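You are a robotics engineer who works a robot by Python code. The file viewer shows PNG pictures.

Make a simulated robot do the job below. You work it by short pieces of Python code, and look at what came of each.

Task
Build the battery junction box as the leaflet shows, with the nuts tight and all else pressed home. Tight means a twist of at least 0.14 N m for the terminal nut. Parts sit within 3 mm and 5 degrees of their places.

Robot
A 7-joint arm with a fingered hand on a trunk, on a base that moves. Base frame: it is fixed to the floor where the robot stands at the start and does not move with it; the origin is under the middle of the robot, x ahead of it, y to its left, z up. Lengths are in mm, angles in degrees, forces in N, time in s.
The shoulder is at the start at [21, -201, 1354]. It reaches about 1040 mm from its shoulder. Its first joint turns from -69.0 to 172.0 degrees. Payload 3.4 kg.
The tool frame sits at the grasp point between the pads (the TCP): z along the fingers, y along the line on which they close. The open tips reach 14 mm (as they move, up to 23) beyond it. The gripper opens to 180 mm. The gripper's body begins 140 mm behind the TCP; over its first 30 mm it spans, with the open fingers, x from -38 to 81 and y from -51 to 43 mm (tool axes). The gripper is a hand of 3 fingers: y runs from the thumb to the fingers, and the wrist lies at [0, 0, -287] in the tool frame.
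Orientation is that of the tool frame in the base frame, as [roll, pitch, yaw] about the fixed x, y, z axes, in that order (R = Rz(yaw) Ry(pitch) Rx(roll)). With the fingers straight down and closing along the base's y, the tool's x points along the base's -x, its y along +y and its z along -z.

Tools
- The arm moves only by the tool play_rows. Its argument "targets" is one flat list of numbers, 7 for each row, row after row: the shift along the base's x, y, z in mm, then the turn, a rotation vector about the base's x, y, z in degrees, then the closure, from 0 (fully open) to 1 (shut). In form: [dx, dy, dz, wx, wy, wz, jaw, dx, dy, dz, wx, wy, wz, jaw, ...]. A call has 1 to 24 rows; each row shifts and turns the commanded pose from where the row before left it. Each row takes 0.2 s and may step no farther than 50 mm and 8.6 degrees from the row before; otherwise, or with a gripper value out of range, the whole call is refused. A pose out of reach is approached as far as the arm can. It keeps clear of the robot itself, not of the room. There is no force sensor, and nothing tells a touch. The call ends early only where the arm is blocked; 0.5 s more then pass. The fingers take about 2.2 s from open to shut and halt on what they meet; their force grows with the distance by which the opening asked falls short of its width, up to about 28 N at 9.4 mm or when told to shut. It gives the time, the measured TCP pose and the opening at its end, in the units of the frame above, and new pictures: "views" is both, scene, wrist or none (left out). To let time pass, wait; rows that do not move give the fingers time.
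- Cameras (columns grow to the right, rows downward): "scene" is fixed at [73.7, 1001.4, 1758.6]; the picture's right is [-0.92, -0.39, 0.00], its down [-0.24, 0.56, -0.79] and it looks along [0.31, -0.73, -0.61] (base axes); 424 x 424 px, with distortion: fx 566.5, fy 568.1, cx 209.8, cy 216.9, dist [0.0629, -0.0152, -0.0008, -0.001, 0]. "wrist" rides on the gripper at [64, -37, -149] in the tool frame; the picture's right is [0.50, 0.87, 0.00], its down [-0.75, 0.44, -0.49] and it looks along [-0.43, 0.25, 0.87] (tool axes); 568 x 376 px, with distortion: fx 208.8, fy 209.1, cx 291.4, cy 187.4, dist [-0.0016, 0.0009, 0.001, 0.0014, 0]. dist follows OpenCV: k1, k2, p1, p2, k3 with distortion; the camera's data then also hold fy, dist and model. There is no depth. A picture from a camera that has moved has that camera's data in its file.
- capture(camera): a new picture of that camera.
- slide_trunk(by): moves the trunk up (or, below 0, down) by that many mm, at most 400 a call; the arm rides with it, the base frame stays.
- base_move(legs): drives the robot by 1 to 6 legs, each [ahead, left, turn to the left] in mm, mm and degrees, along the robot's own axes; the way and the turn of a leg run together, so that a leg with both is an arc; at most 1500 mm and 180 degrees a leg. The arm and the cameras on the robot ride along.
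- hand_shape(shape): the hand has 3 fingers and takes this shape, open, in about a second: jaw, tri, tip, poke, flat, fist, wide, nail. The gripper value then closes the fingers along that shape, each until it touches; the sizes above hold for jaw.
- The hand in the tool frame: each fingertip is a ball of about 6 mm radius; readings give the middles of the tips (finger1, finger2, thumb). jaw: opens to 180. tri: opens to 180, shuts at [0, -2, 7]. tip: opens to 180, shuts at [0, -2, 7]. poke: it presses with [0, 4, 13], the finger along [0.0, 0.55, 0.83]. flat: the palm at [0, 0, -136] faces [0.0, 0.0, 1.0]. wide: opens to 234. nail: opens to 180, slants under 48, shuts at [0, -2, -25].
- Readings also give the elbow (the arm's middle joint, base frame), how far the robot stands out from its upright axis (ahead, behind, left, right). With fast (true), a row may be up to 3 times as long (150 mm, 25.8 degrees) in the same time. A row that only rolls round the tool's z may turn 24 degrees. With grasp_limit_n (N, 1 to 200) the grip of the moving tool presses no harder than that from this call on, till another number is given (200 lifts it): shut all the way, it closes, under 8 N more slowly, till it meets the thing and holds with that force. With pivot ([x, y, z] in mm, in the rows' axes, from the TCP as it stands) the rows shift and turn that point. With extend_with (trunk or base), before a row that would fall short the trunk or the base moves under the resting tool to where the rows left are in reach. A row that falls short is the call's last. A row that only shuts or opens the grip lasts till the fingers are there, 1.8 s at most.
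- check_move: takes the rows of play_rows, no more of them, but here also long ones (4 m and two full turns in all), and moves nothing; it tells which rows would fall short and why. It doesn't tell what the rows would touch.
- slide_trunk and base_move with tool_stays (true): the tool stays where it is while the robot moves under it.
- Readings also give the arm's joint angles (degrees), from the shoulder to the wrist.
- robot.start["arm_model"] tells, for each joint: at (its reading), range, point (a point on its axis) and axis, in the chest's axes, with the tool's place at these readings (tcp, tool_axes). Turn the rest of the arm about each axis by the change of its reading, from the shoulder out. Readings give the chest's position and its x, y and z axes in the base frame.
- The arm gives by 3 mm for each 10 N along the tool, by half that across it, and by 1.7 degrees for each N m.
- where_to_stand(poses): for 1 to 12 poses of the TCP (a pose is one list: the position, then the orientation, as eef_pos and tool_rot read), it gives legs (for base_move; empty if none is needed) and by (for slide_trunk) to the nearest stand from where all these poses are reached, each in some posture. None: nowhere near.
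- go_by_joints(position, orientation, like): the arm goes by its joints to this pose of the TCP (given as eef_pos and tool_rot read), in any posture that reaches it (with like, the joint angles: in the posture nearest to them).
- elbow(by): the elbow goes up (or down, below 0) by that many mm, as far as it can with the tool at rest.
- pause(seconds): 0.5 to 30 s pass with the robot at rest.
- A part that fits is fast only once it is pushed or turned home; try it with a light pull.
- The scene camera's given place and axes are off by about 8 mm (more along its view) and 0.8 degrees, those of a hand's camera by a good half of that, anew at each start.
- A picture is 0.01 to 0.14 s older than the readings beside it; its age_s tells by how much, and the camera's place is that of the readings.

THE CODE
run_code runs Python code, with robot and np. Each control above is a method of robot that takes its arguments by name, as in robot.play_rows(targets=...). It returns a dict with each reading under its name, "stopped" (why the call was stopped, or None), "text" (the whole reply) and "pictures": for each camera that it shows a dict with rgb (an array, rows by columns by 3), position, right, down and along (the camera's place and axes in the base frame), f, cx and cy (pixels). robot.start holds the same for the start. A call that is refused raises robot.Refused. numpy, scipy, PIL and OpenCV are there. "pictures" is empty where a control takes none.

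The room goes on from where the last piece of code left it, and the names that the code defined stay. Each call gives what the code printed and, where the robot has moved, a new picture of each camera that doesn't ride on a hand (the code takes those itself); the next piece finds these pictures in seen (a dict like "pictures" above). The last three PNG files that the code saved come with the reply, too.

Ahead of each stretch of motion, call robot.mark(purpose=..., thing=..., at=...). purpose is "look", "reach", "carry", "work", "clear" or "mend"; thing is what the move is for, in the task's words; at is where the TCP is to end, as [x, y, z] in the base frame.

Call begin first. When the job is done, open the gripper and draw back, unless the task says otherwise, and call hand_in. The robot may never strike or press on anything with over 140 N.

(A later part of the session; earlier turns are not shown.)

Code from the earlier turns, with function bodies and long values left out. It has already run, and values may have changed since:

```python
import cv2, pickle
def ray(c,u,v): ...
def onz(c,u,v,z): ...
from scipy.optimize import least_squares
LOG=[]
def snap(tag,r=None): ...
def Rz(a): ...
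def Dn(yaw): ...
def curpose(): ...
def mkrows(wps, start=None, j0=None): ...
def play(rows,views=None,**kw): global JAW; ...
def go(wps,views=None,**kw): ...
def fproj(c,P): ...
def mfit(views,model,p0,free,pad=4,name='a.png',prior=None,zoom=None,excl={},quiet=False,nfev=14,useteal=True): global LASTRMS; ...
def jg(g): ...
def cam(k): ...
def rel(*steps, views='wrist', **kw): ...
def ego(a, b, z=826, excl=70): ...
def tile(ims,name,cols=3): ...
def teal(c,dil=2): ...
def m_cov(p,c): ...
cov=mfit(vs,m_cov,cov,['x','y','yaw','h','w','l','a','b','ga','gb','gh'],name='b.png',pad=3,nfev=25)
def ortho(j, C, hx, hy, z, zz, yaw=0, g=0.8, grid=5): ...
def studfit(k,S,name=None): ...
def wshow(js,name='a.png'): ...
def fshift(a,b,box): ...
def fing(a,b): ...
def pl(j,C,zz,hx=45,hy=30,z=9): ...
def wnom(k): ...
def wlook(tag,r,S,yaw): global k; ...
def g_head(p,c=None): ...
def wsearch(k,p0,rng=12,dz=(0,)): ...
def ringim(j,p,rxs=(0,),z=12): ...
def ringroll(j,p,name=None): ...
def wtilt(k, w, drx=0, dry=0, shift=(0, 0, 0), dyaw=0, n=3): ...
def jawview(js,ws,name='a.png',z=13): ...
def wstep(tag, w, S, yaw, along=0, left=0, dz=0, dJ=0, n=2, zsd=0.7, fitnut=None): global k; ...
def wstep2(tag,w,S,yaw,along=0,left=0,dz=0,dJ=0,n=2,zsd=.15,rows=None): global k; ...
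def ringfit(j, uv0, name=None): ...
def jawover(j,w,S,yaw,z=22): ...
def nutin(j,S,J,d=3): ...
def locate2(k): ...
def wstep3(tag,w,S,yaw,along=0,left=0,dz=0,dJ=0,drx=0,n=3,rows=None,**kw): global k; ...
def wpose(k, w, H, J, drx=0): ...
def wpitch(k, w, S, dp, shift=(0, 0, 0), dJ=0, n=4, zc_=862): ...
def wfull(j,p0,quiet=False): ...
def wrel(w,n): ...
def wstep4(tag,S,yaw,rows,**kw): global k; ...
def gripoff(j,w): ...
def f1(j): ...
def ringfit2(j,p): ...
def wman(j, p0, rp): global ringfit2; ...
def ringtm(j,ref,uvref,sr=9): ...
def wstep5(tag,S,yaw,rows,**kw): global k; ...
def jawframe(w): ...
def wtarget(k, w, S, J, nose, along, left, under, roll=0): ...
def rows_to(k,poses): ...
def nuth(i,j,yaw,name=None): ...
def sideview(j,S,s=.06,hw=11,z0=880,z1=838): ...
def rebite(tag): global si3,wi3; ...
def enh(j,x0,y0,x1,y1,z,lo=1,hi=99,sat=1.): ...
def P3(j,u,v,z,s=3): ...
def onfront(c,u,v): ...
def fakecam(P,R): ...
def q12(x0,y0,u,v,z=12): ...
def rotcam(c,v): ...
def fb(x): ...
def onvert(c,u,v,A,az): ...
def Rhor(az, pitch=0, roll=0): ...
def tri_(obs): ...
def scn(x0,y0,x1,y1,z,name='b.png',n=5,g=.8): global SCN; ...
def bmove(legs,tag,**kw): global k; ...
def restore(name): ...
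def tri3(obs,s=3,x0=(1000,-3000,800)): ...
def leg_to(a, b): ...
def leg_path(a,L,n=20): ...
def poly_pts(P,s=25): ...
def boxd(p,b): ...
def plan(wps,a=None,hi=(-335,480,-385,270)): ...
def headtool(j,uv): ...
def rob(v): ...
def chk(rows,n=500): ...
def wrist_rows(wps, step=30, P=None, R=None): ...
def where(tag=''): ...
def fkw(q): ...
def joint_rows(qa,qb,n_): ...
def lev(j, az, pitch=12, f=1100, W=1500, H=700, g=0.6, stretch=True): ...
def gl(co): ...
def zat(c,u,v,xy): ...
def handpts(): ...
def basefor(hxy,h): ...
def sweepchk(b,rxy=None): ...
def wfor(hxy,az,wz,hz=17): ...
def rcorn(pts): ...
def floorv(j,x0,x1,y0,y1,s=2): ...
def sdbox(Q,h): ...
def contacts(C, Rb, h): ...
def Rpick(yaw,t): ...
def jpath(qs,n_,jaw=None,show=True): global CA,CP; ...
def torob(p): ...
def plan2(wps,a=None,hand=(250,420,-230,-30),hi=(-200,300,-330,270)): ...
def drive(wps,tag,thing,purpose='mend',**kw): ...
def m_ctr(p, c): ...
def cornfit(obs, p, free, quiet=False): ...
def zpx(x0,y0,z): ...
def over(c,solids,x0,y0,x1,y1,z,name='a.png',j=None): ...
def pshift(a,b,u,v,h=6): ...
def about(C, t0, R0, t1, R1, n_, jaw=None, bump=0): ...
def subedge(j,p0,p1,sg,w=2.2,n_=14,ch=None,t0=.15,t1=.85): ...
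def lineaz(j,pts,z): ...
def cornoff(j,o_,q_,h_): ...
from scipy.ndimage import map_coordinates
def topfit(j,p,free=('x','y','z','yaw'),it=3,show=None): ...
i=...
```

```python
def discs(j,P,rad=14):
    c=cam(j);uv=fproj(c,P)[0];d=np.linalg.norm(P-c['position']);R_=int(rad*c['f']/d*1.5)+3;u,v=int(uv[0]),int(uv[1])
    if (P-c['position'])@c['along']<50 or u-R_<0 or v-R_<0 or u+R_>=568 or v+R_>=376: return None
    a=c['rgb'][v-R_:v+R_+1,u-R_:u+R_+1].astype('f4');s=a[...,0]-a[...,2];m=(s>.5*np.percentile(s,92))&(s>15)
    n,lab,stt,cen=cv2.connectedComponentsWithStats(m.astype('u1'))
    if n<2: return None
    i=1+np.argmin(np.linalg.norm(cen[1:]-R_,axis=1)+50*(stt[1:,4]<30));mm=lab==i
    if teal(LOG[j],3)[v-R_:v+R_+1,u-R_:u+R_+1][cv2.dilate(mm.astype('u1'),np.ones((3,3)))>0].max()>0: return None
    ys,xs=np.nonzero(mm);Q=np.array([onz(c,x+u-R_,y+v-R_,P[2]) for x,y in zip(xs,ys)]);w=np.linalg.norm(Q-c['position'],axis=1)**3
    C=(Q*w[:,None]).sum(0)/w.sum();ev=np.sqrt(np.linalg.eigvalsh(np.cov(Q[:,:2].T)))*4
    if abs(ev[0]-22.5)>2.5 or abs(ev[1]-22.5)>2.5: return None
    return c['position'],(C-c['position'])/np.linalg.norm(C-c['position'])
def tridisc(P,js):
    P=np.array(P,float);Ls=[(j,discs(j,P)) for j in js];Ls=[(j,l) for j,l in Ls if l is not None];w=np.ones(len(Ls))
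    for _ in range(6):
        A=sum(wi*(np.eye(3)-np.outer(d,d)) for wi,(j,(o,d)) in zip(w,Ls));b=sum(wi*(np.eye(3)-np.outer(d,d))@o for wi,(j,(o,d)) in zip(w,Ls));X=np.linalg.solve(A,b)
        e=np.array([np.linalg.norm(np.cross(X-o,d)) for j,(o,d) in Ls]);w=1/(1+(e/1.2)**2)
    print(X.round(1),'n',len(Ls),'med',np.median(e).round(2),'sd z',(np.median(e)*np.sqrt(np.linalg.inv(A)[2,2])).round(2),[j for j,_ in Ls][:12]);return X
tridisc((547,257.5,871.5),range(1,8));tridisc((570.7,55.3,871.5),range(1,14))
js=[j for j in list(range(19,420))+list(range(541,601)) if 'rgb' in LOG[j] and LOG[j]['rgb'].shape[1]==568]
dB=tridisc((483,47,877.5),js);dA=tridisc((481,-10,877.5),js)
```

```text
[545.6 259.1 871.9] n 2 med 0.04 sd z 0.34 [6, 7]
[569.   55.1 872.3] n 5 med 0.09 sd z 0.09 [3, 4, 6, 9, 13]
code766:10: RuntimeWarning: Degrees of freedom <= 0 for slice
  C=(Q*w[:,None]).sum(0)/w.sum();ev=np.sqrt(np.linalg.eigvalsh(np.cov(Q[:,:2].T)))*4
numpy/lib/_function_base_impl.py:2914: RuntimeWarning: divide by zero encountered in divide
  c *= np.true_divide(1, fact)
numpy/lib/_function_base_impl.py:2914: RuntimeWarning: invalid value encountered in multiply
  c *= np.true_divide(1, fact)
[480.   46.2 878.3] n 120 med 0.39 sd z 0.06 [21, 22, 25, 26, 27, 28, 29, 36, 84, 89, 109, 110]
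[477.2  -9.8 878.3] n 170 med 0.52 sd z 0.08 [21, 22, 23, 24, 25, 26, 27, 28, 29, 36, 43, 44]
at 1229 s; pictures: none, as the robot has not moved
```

```python
def silfit(js,p,colf,free=('x','y','zt','yaw'),it=4,z0=None):
    # far (silhouette) edges of the top face only, many views
    CS=((-1,-1),(-1,1),(1,1),(1,-1));cams={j:cam(j) for j in js};tms={j:teal(LOG[j],3).astype('f4') for j in js}
    def cs(q): return np.array([Rz(q['yaw'])@[s[0]*q['a']/2,s[1]*q['b']/2,0]+[q['x'],q['y'],q['zt']] for s in CS])
    for _ in range(it):
        C_=cs(p);E=[];ctr=C_.mean(0)
        for j,c in cams.items():
            if (ctr-c['position'])@c['along']<60 or np.linalg.norm(ctr-c['position'])>420: continue
            uv=fproj(c,C_)
            if uv.min()<6 or uv[:,0].max()>560 or uv[:,1].max()>368: continue
            im=colf(c['rgb'].astype('f4'))
            for e in range(4):
                m3=(C_[e]+C_[(e+1)%4])/2;out=(m3-ctr)/np.linalg.norm(m3-ctr)
                if (m3-c['position'])@out<8: continue
                a,b=uv[e],uv[(e+1)%4];d=(b-a)/np.linalg.norm(b-a);n=np.array([-d[1],d[0]]);n*=np.sign(n@((a+b)/2-uv.mean(0)))
                for t in np.linspace(.25,.75,5):
                    m=a+(b-a)*t;s=np.arange(-3,3.01,.2);P_=m+s[:,None]*n
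                    if map_coordinates(tms[j],P_.T[::-1],order=1).max()>.2: continue
                    v=map_coordinates(im,P_.T[::-1],order=1);hi,lo=v[:5].mean(),v[-5:].mean()
                    if hi-lo<12 or lo>.4*hi: continue
                    E.append((j,e,m+n*(-3+.2*np.clip((v-lo)/(hi-lo),0,1).sum()-.1)))
        def f(x):
            C_=cs({**p,**dict(zip(free,x))});U={j:fproj(cams[j],C_) for j in {e[0] for e in E}};o=[]
            for j,e,m in E:
                u=U[j];d=u[(e+1)%4]-u[e];d/=np.linalg.norm(d);o.append((m-u[e])@[-d[1],d[0]])
            return np.array(o)
        r_=least_squares(f,[p[n] for n in free],loss='cauchy',f_scale=.5);p={**p,**dict(zip(free,map(float,r_.x)))}
    print({n:round(p[n],2) for n in free},'views',len({e[0] for e in E}),[sum(e[1]==i for e in E) for i in range(4)],'med',np.median(abs(r_.fun)).round(2));return p
fy=lambda a:(a[...,0]+a[...,1])/2-a[...,2];fp=lambda a:(a[...,0]+a[...,2])/2-a[...,1]
ok=lambda js:[j for j in js if 'rgb' in LOG[j] and LOG[j]['rgb'].shape[1]==568]
jj=ok(list(range(109,420,3))+[547,562,571,592,597])
FA=('x','y','zt','yaw','a','b')
yp=silfit(jj,dict(x=445.5,y=-63,zt=845.5,yaw=-2.7,a=14,b=48),fy,FA)
yt=silfit(ok(range(1,20)),dict(yp,x=441.5,y=154.3,zt=839.7,yaw=-21.6),fy)
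pp=silfit(jj,dict(x=439,y=20,zt=848,yaw=-2.7,a=13,b=43.5),fp,FA)
pt=silfit(ok(list(range(0,4))+[37,40,41]),dict(pp,x=500.5,y=-502.6,zt=842.3,yaw=66.7),fp)
```

```text
{'x': 445.05, 'y': -65.66, 'zt': 847.08, 'yaw': -1.96, 'a': 13.7, 'b': 48.13} views 53 [152, 164, 59, 36] med 0.22
{'x': 441.04, 'y': 153.13, 'zt': 841.24, 'yaw': -21.8} views 12 [50, 35, 0, 0] med 0.1
{'x': 436.7, 'y': 20.78, 'zt': 848.63, 'yaw': -2.62, 'a': 11.87, 'b': 43.78} views 74 [204, 237, 114, 135] med 0.26
{'x': 498.85, 'y': -502.93, 'zt': 843.62, 'yaw': 67.2} views 2 [0, 0, 6, 10] med 0.03
at 1229 s; pictures: none, as the robot has not moved
```

```python
fr=lambda a:a[...,0]-(a[...,1]+a[...,2])/2;fb=lambda a:a[...,2]-(a[...,0]*.7+a[...,1]*.3)-8;fg=lambda a:a[...,1]-(a[...,0]+a[...,2])/2
jj2=ok(list(range(177,420,2))+[547,562,571,592,597])
for nm,x_,y_,cf in (('red',435,-118,fr),('blue',453,-119,fb),('yellow',471,-120,fy),('green',489,-120.5,fg)):
    print(nm,end=' ');silfit(jj2,dict(x=x_,y=y_,zt=862,yaw=-2.7,a=6,b=20),cf,('x','y','zt','yaw'))
def dotray(j,P):
    c=cam(j);uv=fproj(c,P)[0];d=np.linalg.norm(P-c['position']);R_=int(5.5*c['f']/d)+1;u,v=int(round(uv[0])),int(round(uv[1]))
    if (P-c['position'])@c['along']<50 or d>330 or u-R_<0 or v-R_<0 or u+R_>=568 or v+R_>=376: return None
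    if teal(LOG[j],3)[v-R_:v+R_+1,u-R_:u+R_+1].max()>0: return None
    a=c['rgb'][v-R_:v+R_+1,u-R_:u+R_+1].astype('f4');s=(a[...,0]+a[...,2]*.5)/(1.5*a[...,1]+15);s=np.clip(s-np.median(s)-.5*(s.max()-np.median(s)),0,None)*(a.mean(2)>45)
    if s.max()<.04: return None
    ys,xs=np.mgrid[:s.shape[0],:s.shape[1]];d_=ray(c,(xs*s).sum()/s.sum()+u-R_,(ys*s).sum()/s.sum()+v-R_);return c['position'],d_/np.linalg.norm(d_)
_d=discs;discs=dotray
tridisc((421.8,-166.7,847.5),jj2);tridisc((347.9,-517,842),ok([0,1,2,37,40,41,42,47,48]));tridisc((446.2,-272.4,842),[85]+[86]) if 0 else None
discs=_d
```

```text
red {'x': 434.55, 'y': -118.14, 'zt': 863.26, 'yaw': -3.94} views 55 [145, 80, 95, 103] med 0.36
blue {'x': 454.24, 'y': -119.23, 'zt': 863.15, 'yaw': -2.48} views 60 [25, 133, 205, 169] med 0.41
yellow {'x': 473.07, 'y': -119.81, 'zt': 862.64, 'yaw': -3.32} views 55 [29, 120, 227, 120] med 0.37
green {'x': 491.29, 'y': -120.76, 'zt': 862.43, 'yaw': -2.38} views 48 [34, 78, 151, 137] med 0.5
[ 422.1 -167.2  848.5] n 30 med 0.58 sd z 0.44 [177, 179, 189, 207, 209, 211, 219, 221, 223, 225, 227, 229]
[ 345.8 -515.7  847.5] n 3 med 0.86 sd z 2.52 [40, 47, 48]
at 1229 s; pictures: none, as the robot has not moved
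```

```python
ims=[]
for j in (247,250,277,506,510,1):
    c=cam(j);uv=fproj(c,np.array([566.5,-318.5,850]))[0];d=np.linalg.norm(c['position']-[566.5,-318.5,850]);print(j,uv.round(),d.round())
    x0=int(np.clip(uv[0]-55,0,568-110));y0=int(np.clip(uv[1]-55,0,376-110));ims.append(enh(j,x0,y0,x0+110,y0+110,5))
tile(ims,'a.png',3)
enh(5,0,0,568,376,3).save('b.png')
```

```text
247 [105. -23.] 175.0
250 [161. -25.] 198.0
277 [249.  68.] 146.0
506 [351. 328.] 347.0
510 [389.  92.] 493.0
1 [254. 202.] 522.0
at 1229 s; pictures: a.png, b.png
```

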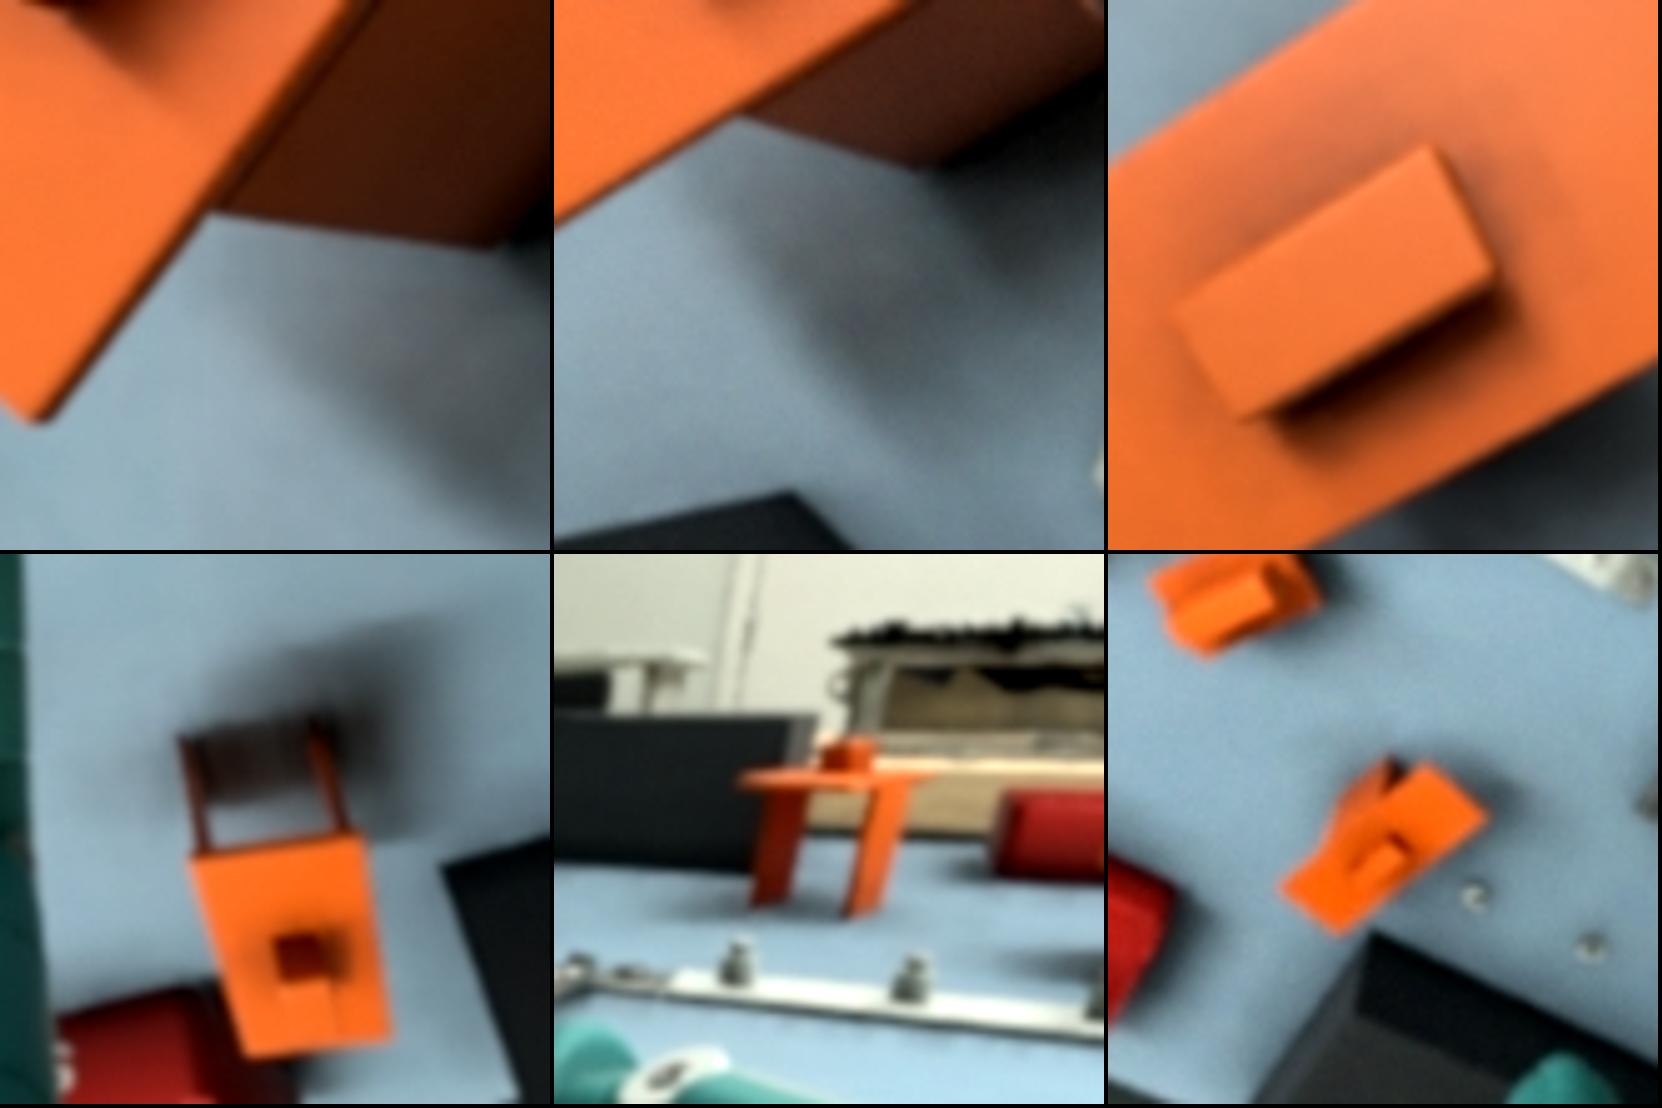

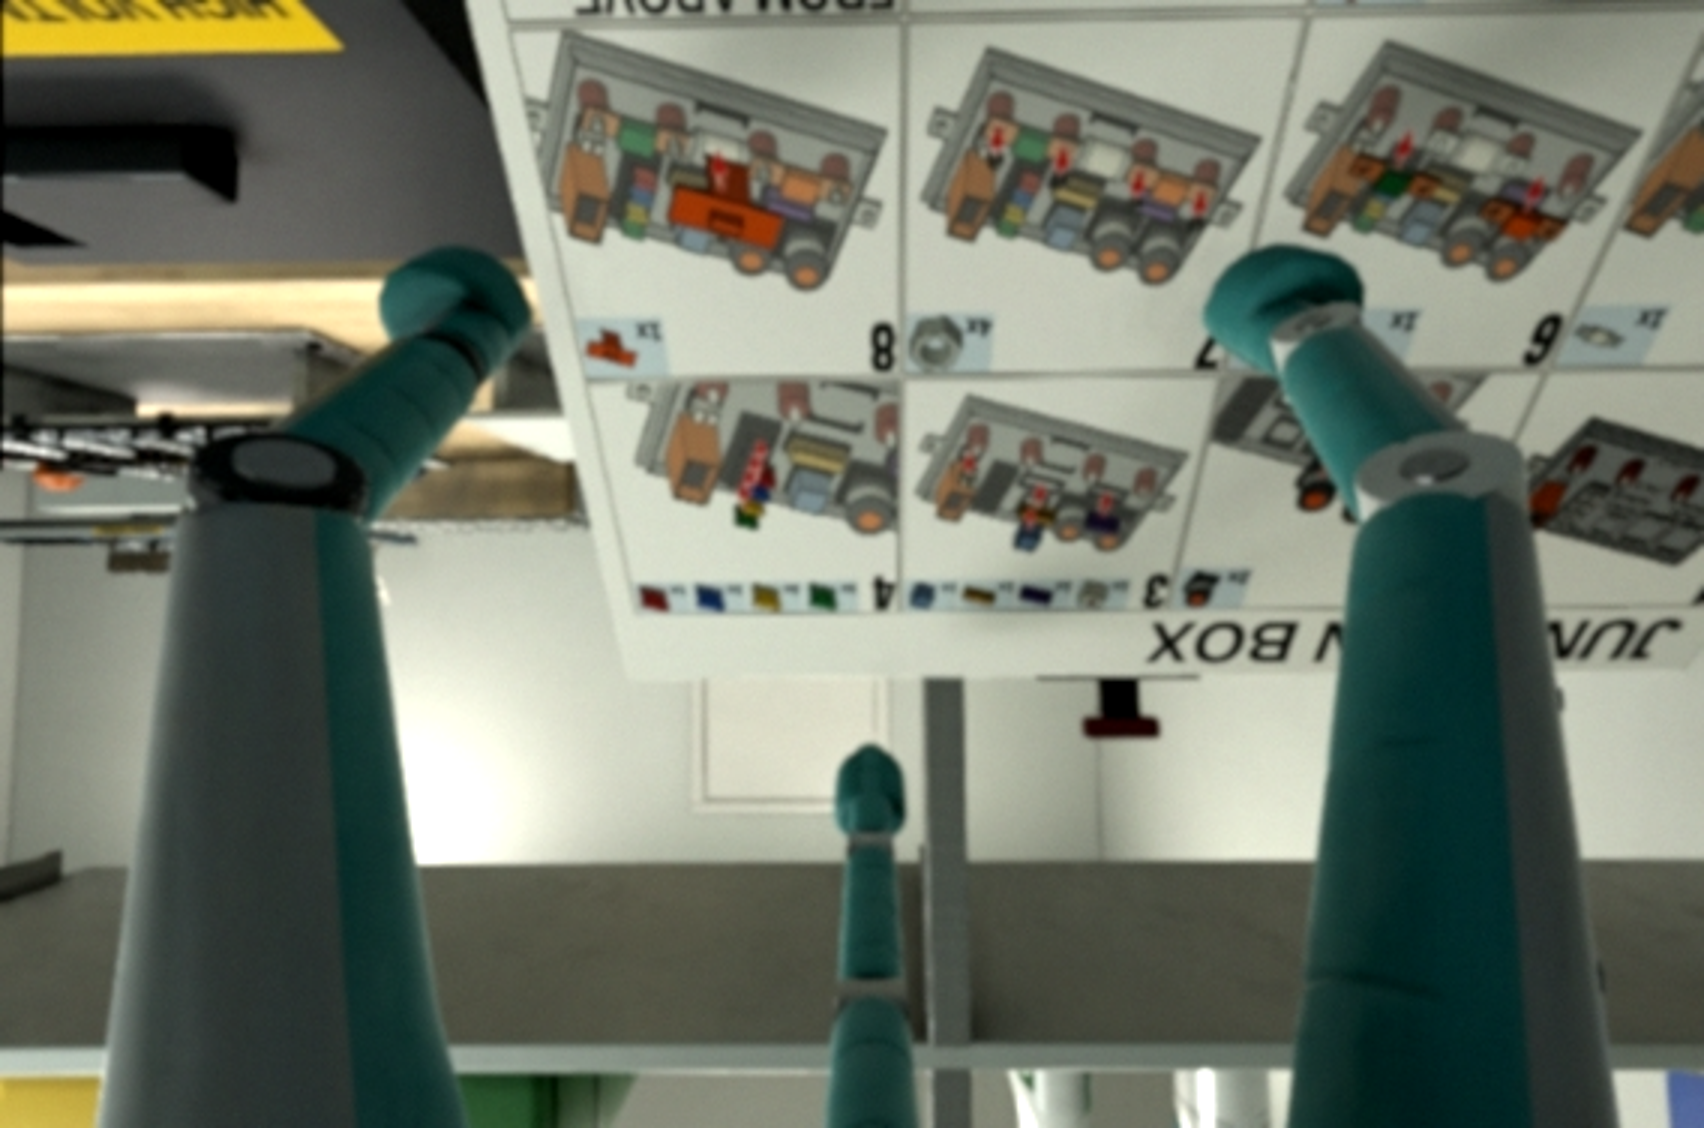

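```python
robot.mark(purpose='clear',thing='blue relay',at=[484,-66,900])
r=rel((0,0,-4,0,None,1),(0,0,0,0,jg(38),1),(0,0,0),(0,0,40,0,None,2),grasp_limit_n=15)
YC=251.85;RCV=Dn(YC);hov=np.array([566.5,-318.5,916])-RCV@[0,5.3,0]
robot.mark(purpose='reach',thing='orange fuse cover',at=[float(v) for v in hov])
rows=mkrows([((500,-110,925),Dn(192),jg(36)),(hov+[0,0,0],RCV,jg(27))])+[[0]*6+[jg(27)]]
if chk(rows):
    r=play(rows,'wrist');snap('over cover',r);k=len(LOG)-1
    over(cam(k),[(m_cov(cov,cam(k)),'yellow')],150,0,450,260,5,'a.png')
```

```text
t 1230.9 pos [483.2, -65.4, 901.5] rot [-179.9, 0.1, 177.3] gap 37.2 stop None q [48.3, 33.1, -69.0, 97.5, 55.5, -90.3, -29.0]
   tips [[22.0, 12.8, 7.1], [-22.2, 12.8, 7.5], [-0.4, -25.7, 7.7]]
11 every row is in reach
fingertips at the last pose, as now bent (base frame): [[552.0, -337.0, 909.0], [566.0, -295.0, 909.0], [596.0, -329.0, 908.0]]
t 1234.1 pos [571.1, -319.4, 916.3] rot [-179.8, -0.2, -108.5] gap 27.4 stop None q [59.6, 45.1, -72.6, 72.6, 70.6, -79.1, -135.0]
   tips [[16.5, 9.0, 7.6], [-17.3, 10.9, 6.6], [-0.2, -19.4, 6.4]]
pic 601 over cover [ 585.4 -391.9 1066.4]
at 1234 s; pictures: scene, a.png
```

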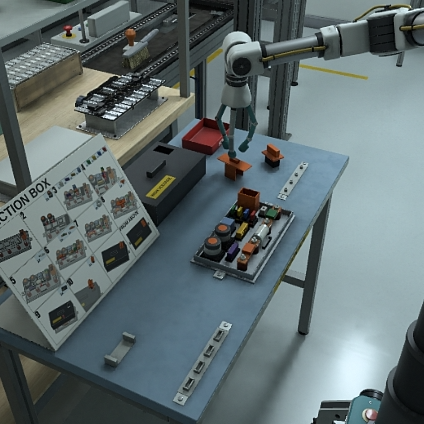

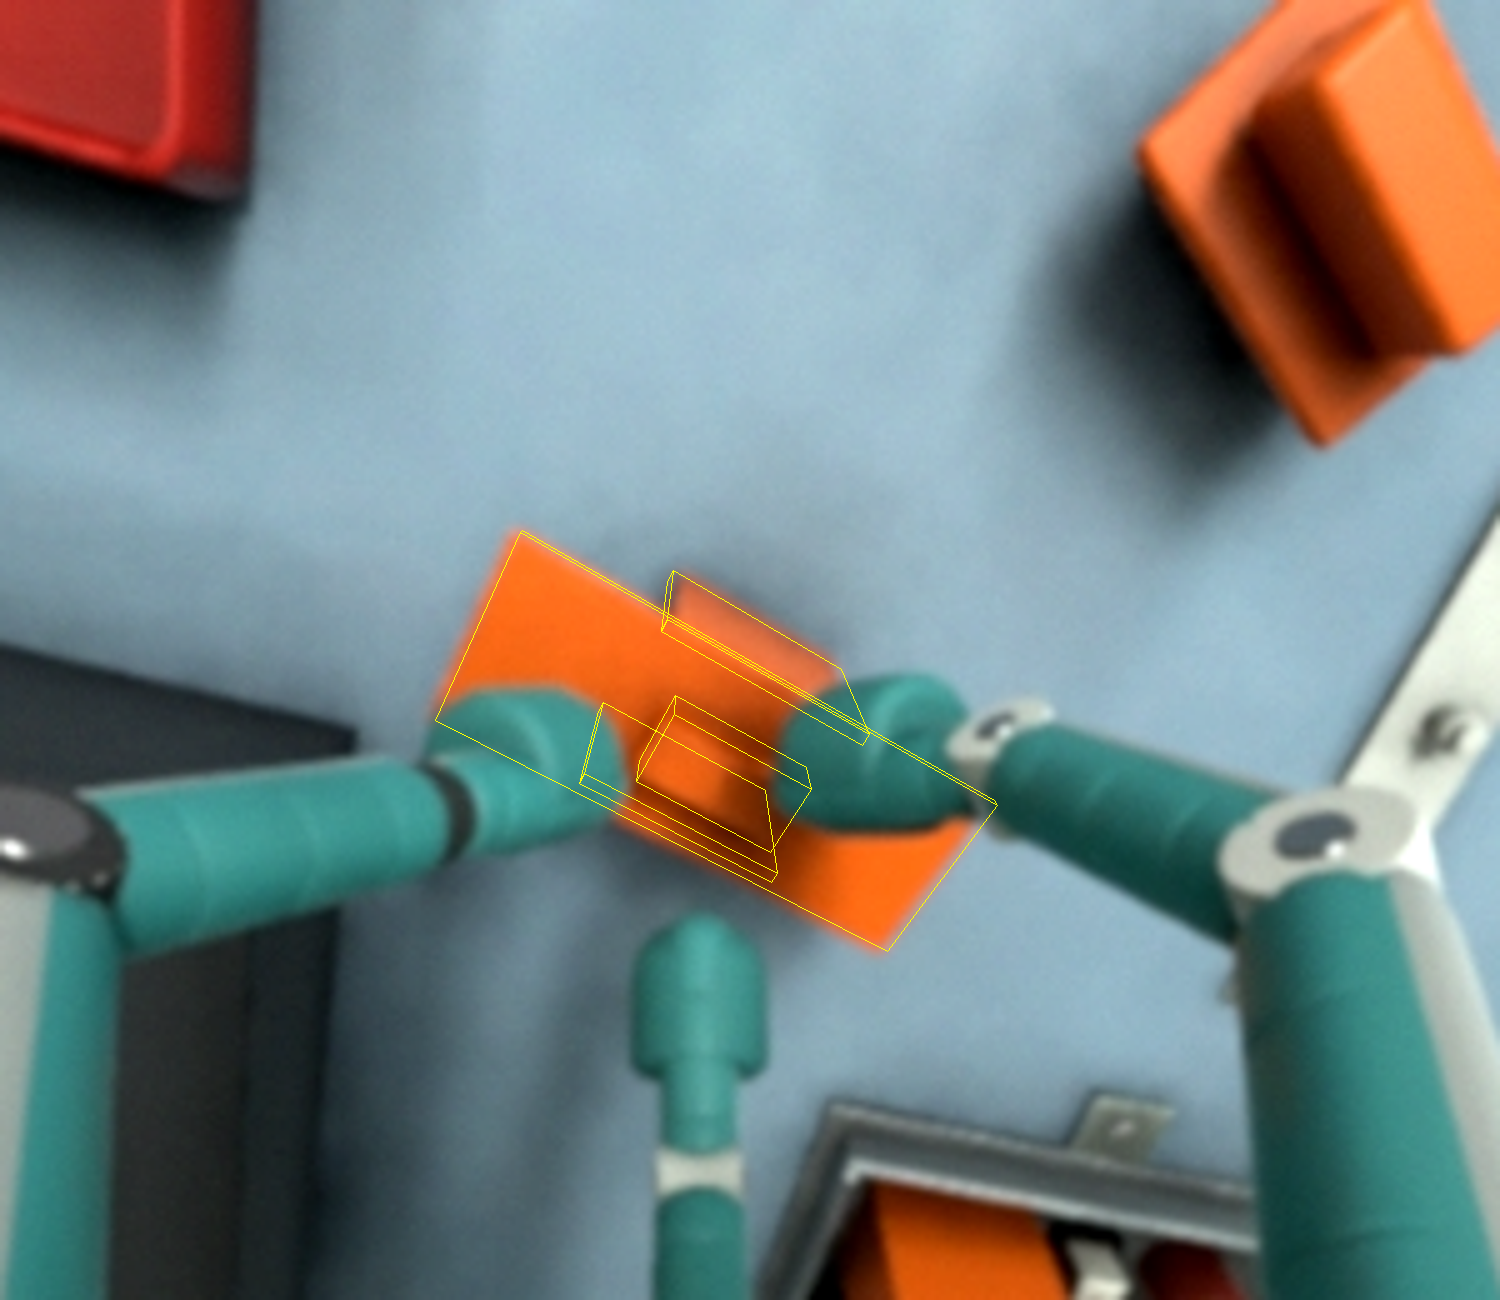

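```python
cv1=mfit([cam(j) for j in (601,277,506,510)],m_cov,cov,['x','y','yaw','w','l','h','a','b','ga','gb','gh'],name='a.png')
cv2_=mfit([cam(601)],m_cov,cv1,['x','y','yaw'],name=None)
# views of the brackets
best=[]
for j in ok(range(0,601)):
    c=cam(j);P=np.array([392.4,-58.1,828]);d=np.linalg.norm(P-c['position'])
    if (P-c['position'])@c['along']<50: continue
    uv=fproj(c,P)[0]
    if 50<uv[0]<518 and 40<uv[1]<330 and d<260 and j<189:
        u,v=uv.astype(int);best.append((round(float(teal(LOG[j],1)[v-35:v+35,u-35:u+35].mean()),2),j,int(d)))
print(sorted(best)[:30])
```

```text
x=567.40(0.03) y=-318.35(0.02) yaw=72.01(0.04) w=37.35(0.10) l=39.87(0.63) h=47.97(0.10) a=39.06(0.05) b=103.25(0.09) ga=14.90(0.05) gb=30.46(0.12) gh=12.00(0.24) rms 15.20
x=567.96(0.09) y=-318.68(0.08) yaw=72.42(0.15) rms 14.63
[(0.0, 43, 192), (0.0, 44, 182), (0.0, 45, 178), (0.0, 46, 180), (0.0, 81, 237), (0.0, 89, 221), (0.0, 91, 210), (0.0, 92, 209), (0.0, 93, 206), (0.0, 95, 224), (0.0, 113, 251), (0.0, 114, 247), (0.0, 115, 245), (0.0, 116, 246), (0.09, 121, 241), (0.09, 160, 258), (0.1, 122, 240), (0.1, 162, 255), (0.11, 119, 251), (0.11, 120, 247), (0.11, 123, 241), (0.11, 161, 256), (0.12, 178, 208), (0.16, 179, 201), (0.18, 124, 258), (0.22, 100, 226), (0.24, 102, 232), (0.24, 154, 250), (0.24, 156, 249), (0.25, 99, 230)]
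at 1234 s; pictures: a.png
```

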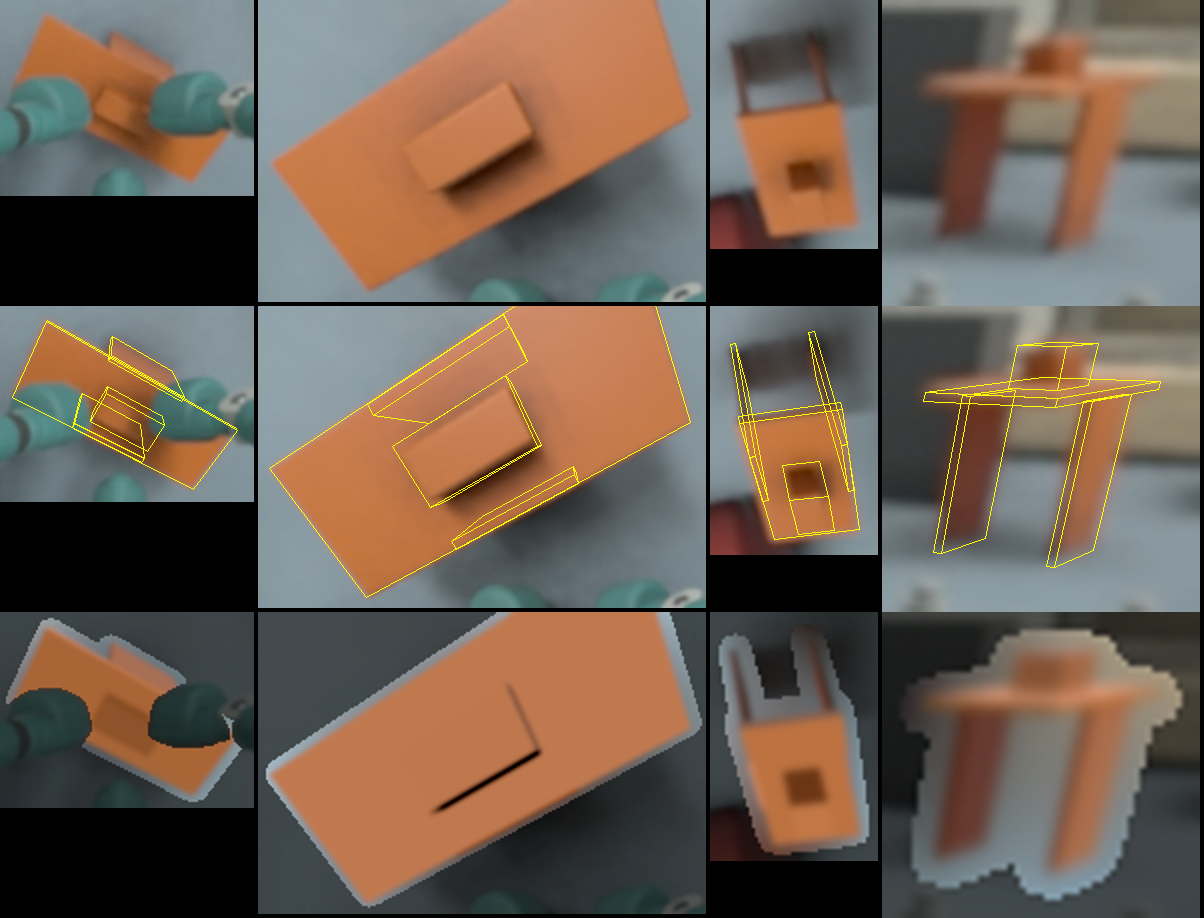

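```python
tile([ortho(j,(392.4,-58.1),36,36,8,828.5,yaw=-2.7) for j in (43,45,89,92,114,597)],'a.png',3)
tile([enh(j,*b) for j,b in ((247,(0,0,260,110,4)),(250,(40,0,300,110,4)))],'b.png',1)
enh(601,245,95,345,185,12).save('c.png')
```

```text
at 1234 s; pictures: a.png, b.png, c.png
```

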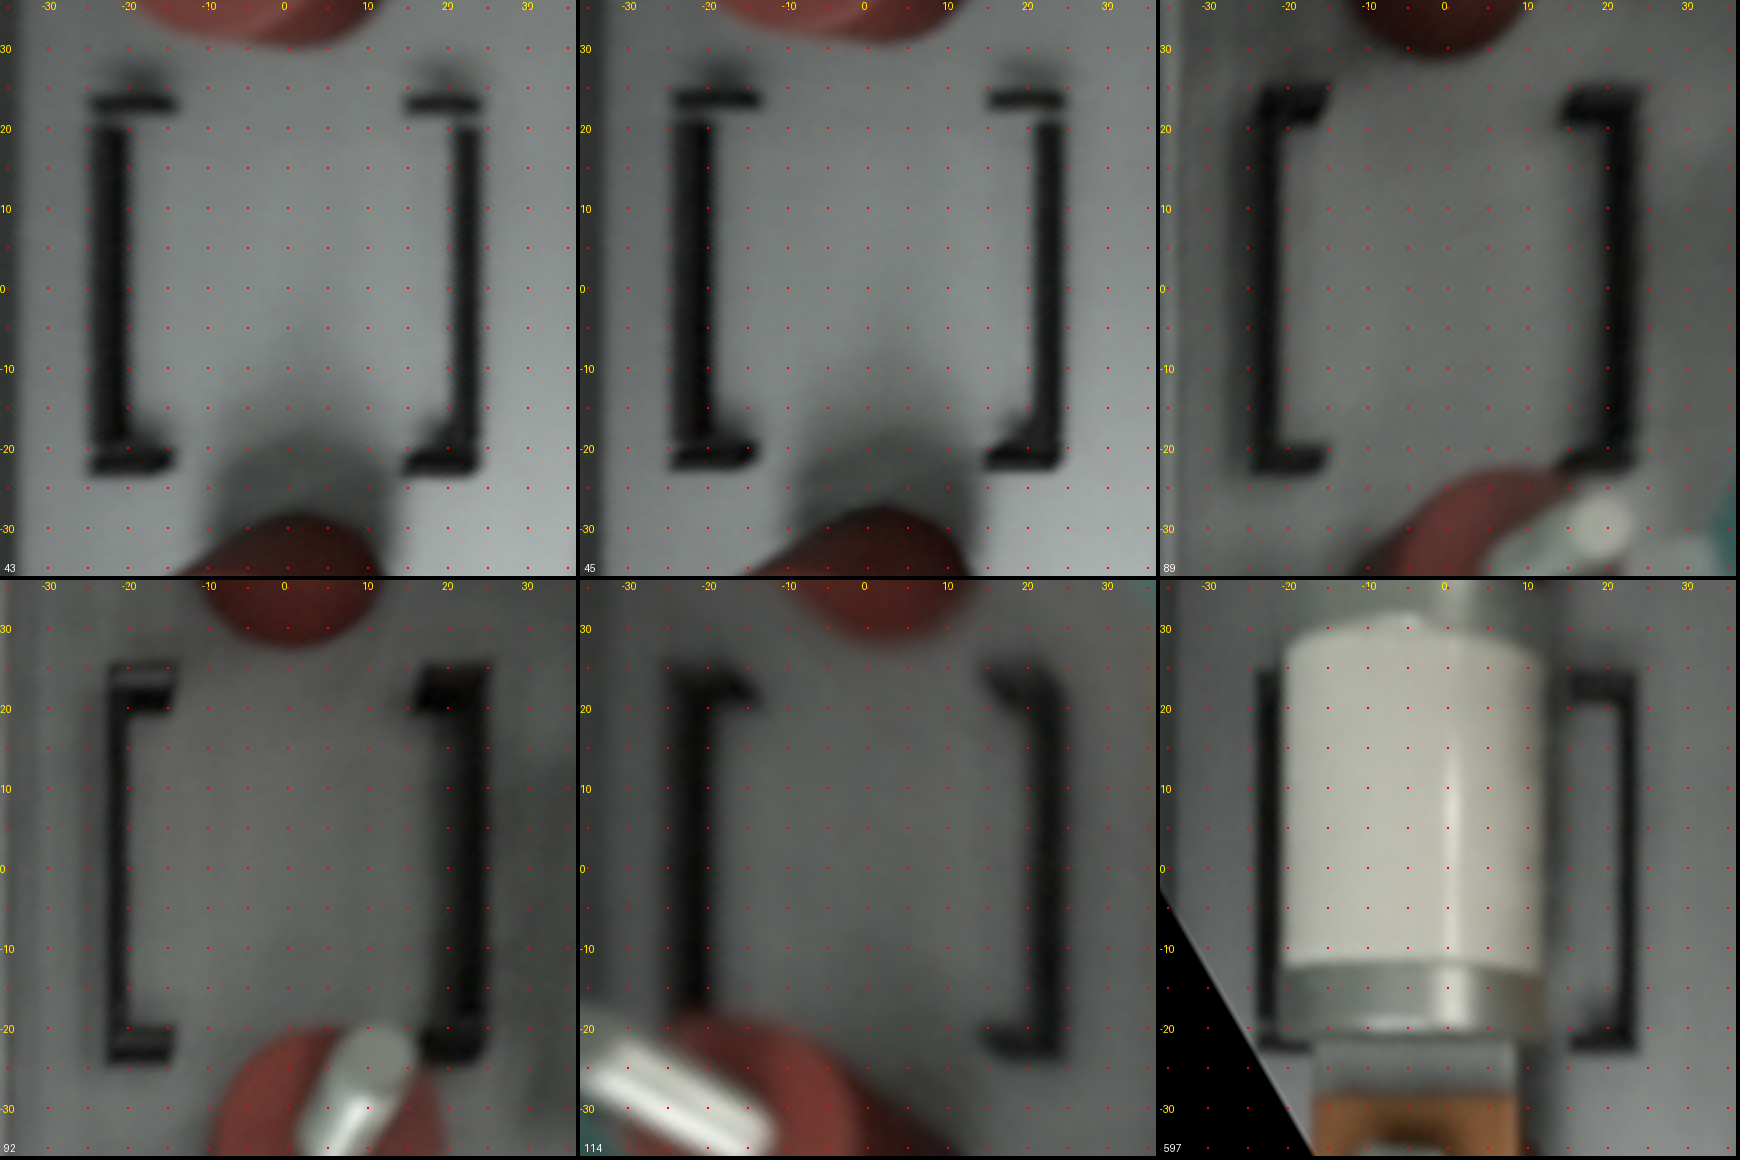

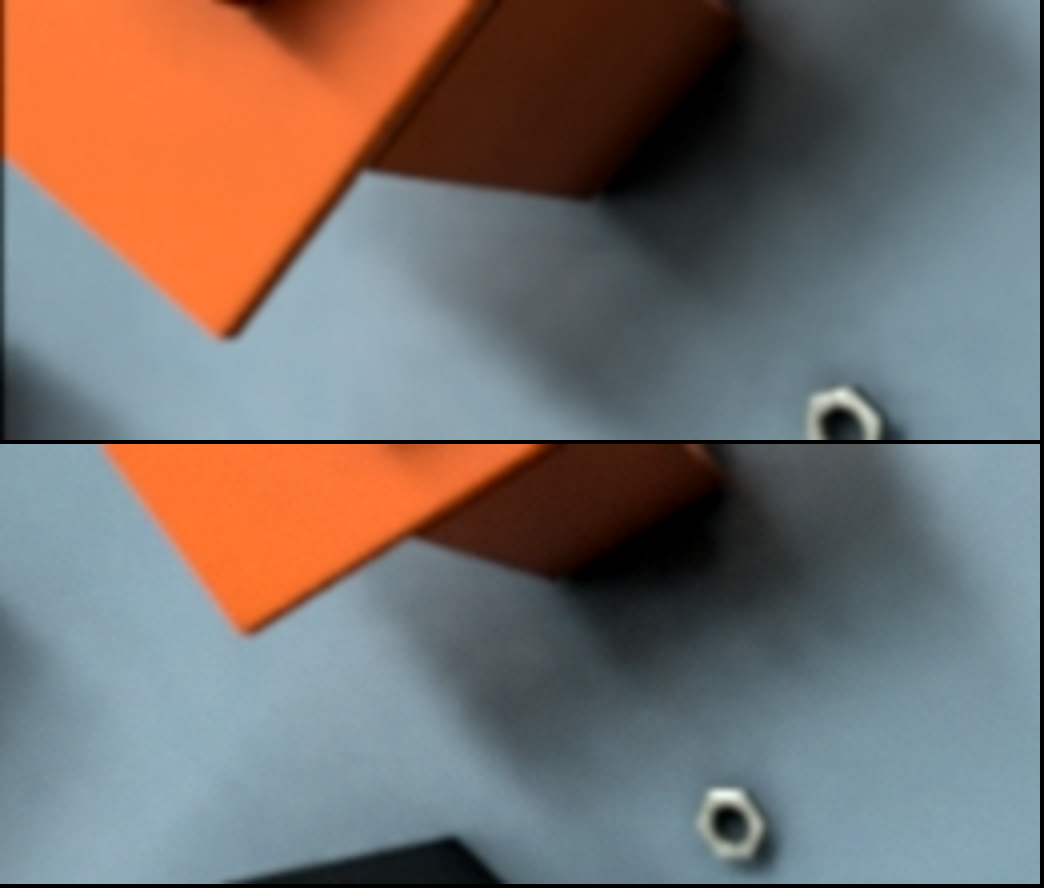

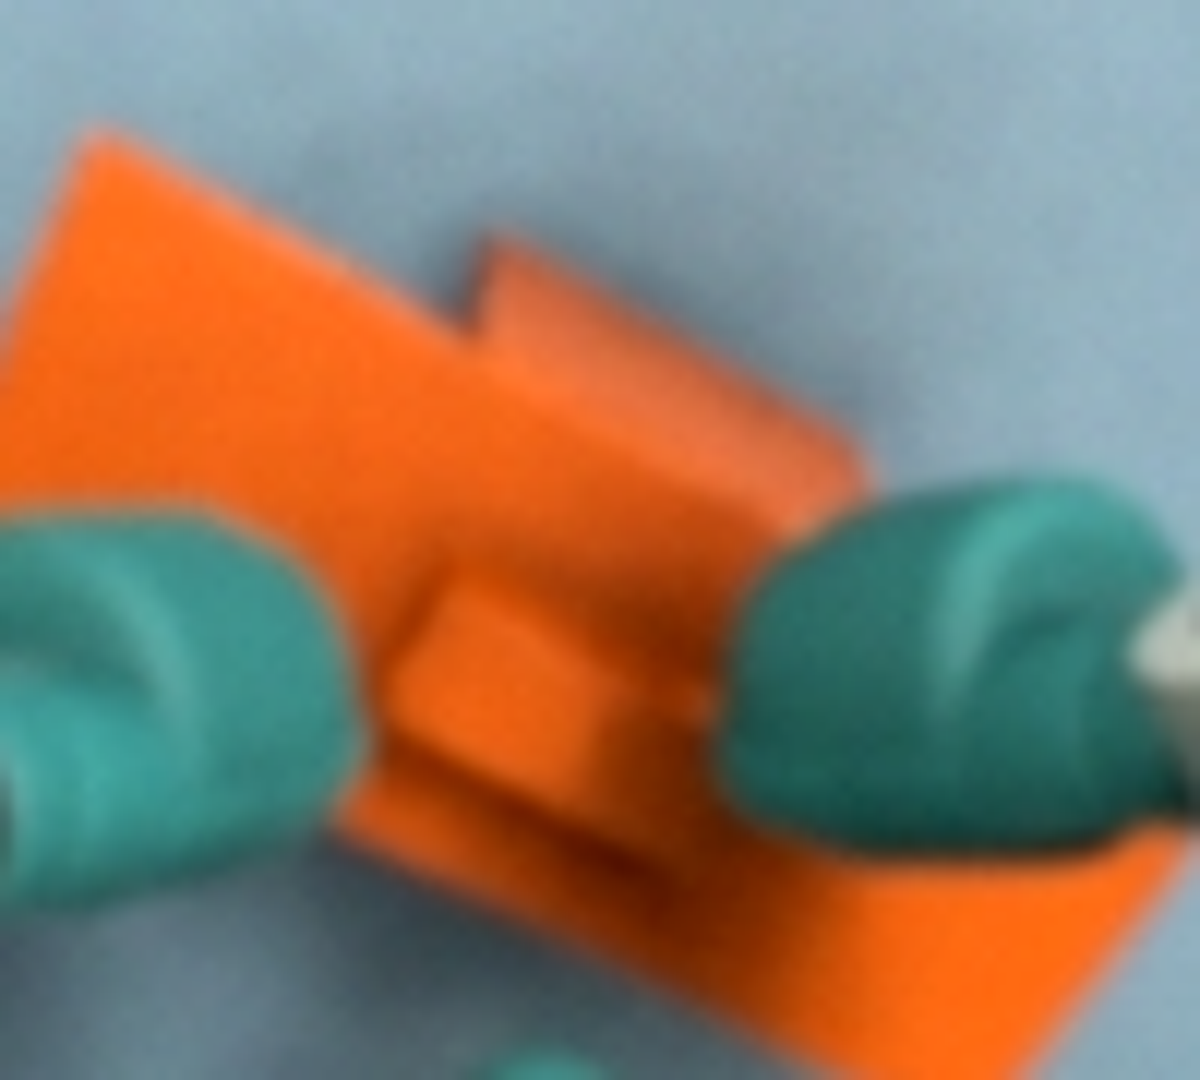

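```python
cov2=dict(cv2_,w=37.3,l=40,h=48,a=39.3,b=103.5)
RCV=Dn(252.3);tg=np.array([567.8,-318.6,884.3])-RCV@[0,5.5,0]
robot.mark(purpose='reach',thing='orange fuse cover',at=[float(v) for v in tg])
r=go([(tg+[0,0,10],RCV,None),(tg,None,None,5),(tg,None,None)],'wrist');snap('round cover rib',r);k=len(LOG)-1
c3=mfit([cam(k)],m_cov,cov2,['x','y','yaw'],name=None)
p_,R_=curpose();print('in tool',(R_.T@(np.array([c3['x'],c3['y'],870])-p_)).round(1))
over(cam(k),[(m_cov(c3,cam(k)),'yellow')],215,95,385,235,8,'a.png')
```

```text
t 1235.2 pos [573.4, -321.3, 884.7] rot [179.9, 0.2, -107.4] gap 27.7 stop None q [58.1, 42.4, -72.9, 66.9, 70.5, -76.2, -138.8]
   tips [[16.5, 9.0, 7.6], [-17.3, 10.9, 6.6], [-0.2, -19.4, 6.4]]
pic 602 round cover rib [ 590.9 -394.1 1033.7]
x=569.21(0.08) y=-319.37(0.06) yaw=72.14(0.08) rms 16.40
in tool [-0.5  4.5 14.7]
at 1235 s; pictures: scene, a.png
```

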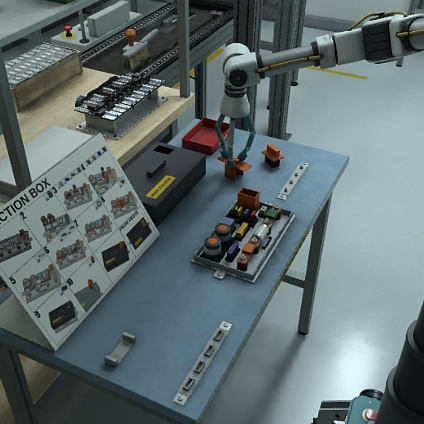

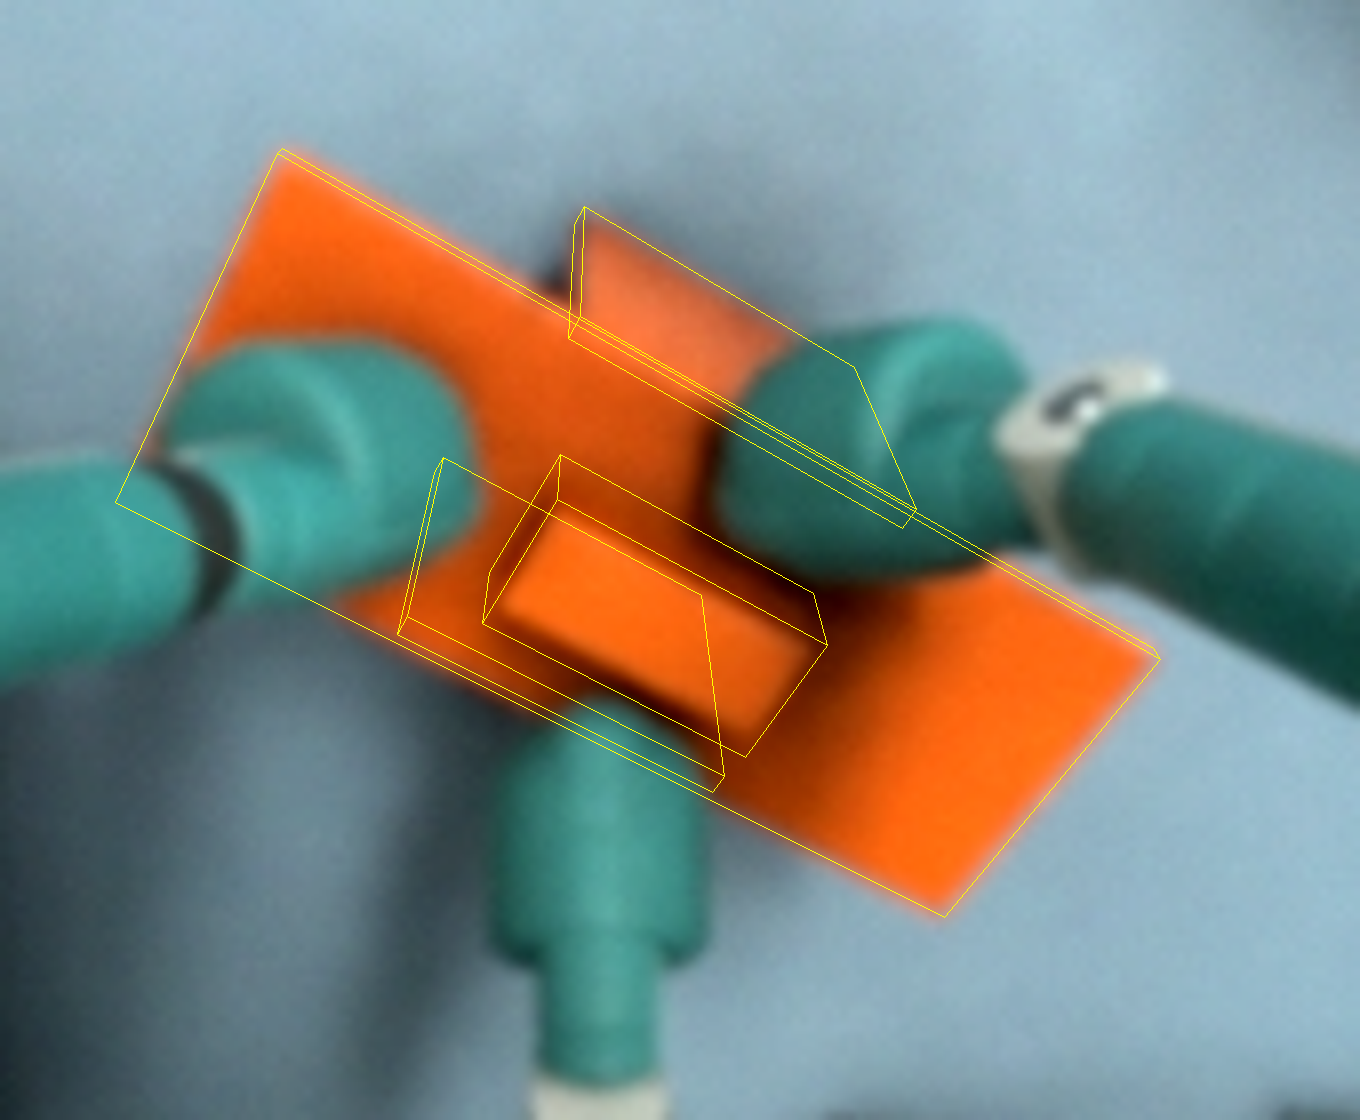

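```python
d_=R_@[-0.3,-1.6,0]
r=rel((d_[0],d_[1],-1.2,0,jg(23),1),(0,0,0,0,jg(7),1),(0,0,0),(0,0,0),(0,0,0),grasp_limit_n=7);snap('cover gripped',r);k=len(LOG)-1
c4=mfit([cam(k)],m_cov,dict(c3,ga=12.5,gb=28.5,rx=0,ry=0),['x','y','yaw','z','rx','ry'],name=None)
p_,R_=curpose();print('in tool',(R_.T@(np.array([c4['x'],c4['y'],870])-p_)).round(1))
over(cam(k),[(m_cov(c4,cam(k)),'yellow')],215,95,385,235,8,'a.png')
```

```text
t 1236.4 pos [575.6, -320.8, 882.8] rot [179.9, 0.2, -107.4] gap 21.1 stop None q [58.1, 42.1, -72.9, 66.4, 70.4, -76.0, -139.0]
   tips [[9.6, 6.1, 6.2], [-11.1, 6.5, 5.1], [0.0, -14.5, 5.3]]
pic 603 cover gripped [ 591.  -393.6 1031.2]
x=569.27(0.32) y=-317.07(0.23) yaw=73.05(0.16) z=816.27(0.34) rx=1.15(0.44) ry=-0.78(0.22) rms 14.67
in tool [-1.6  7.1 12.8]
at 1236 s; pictures: scene, a.png
```

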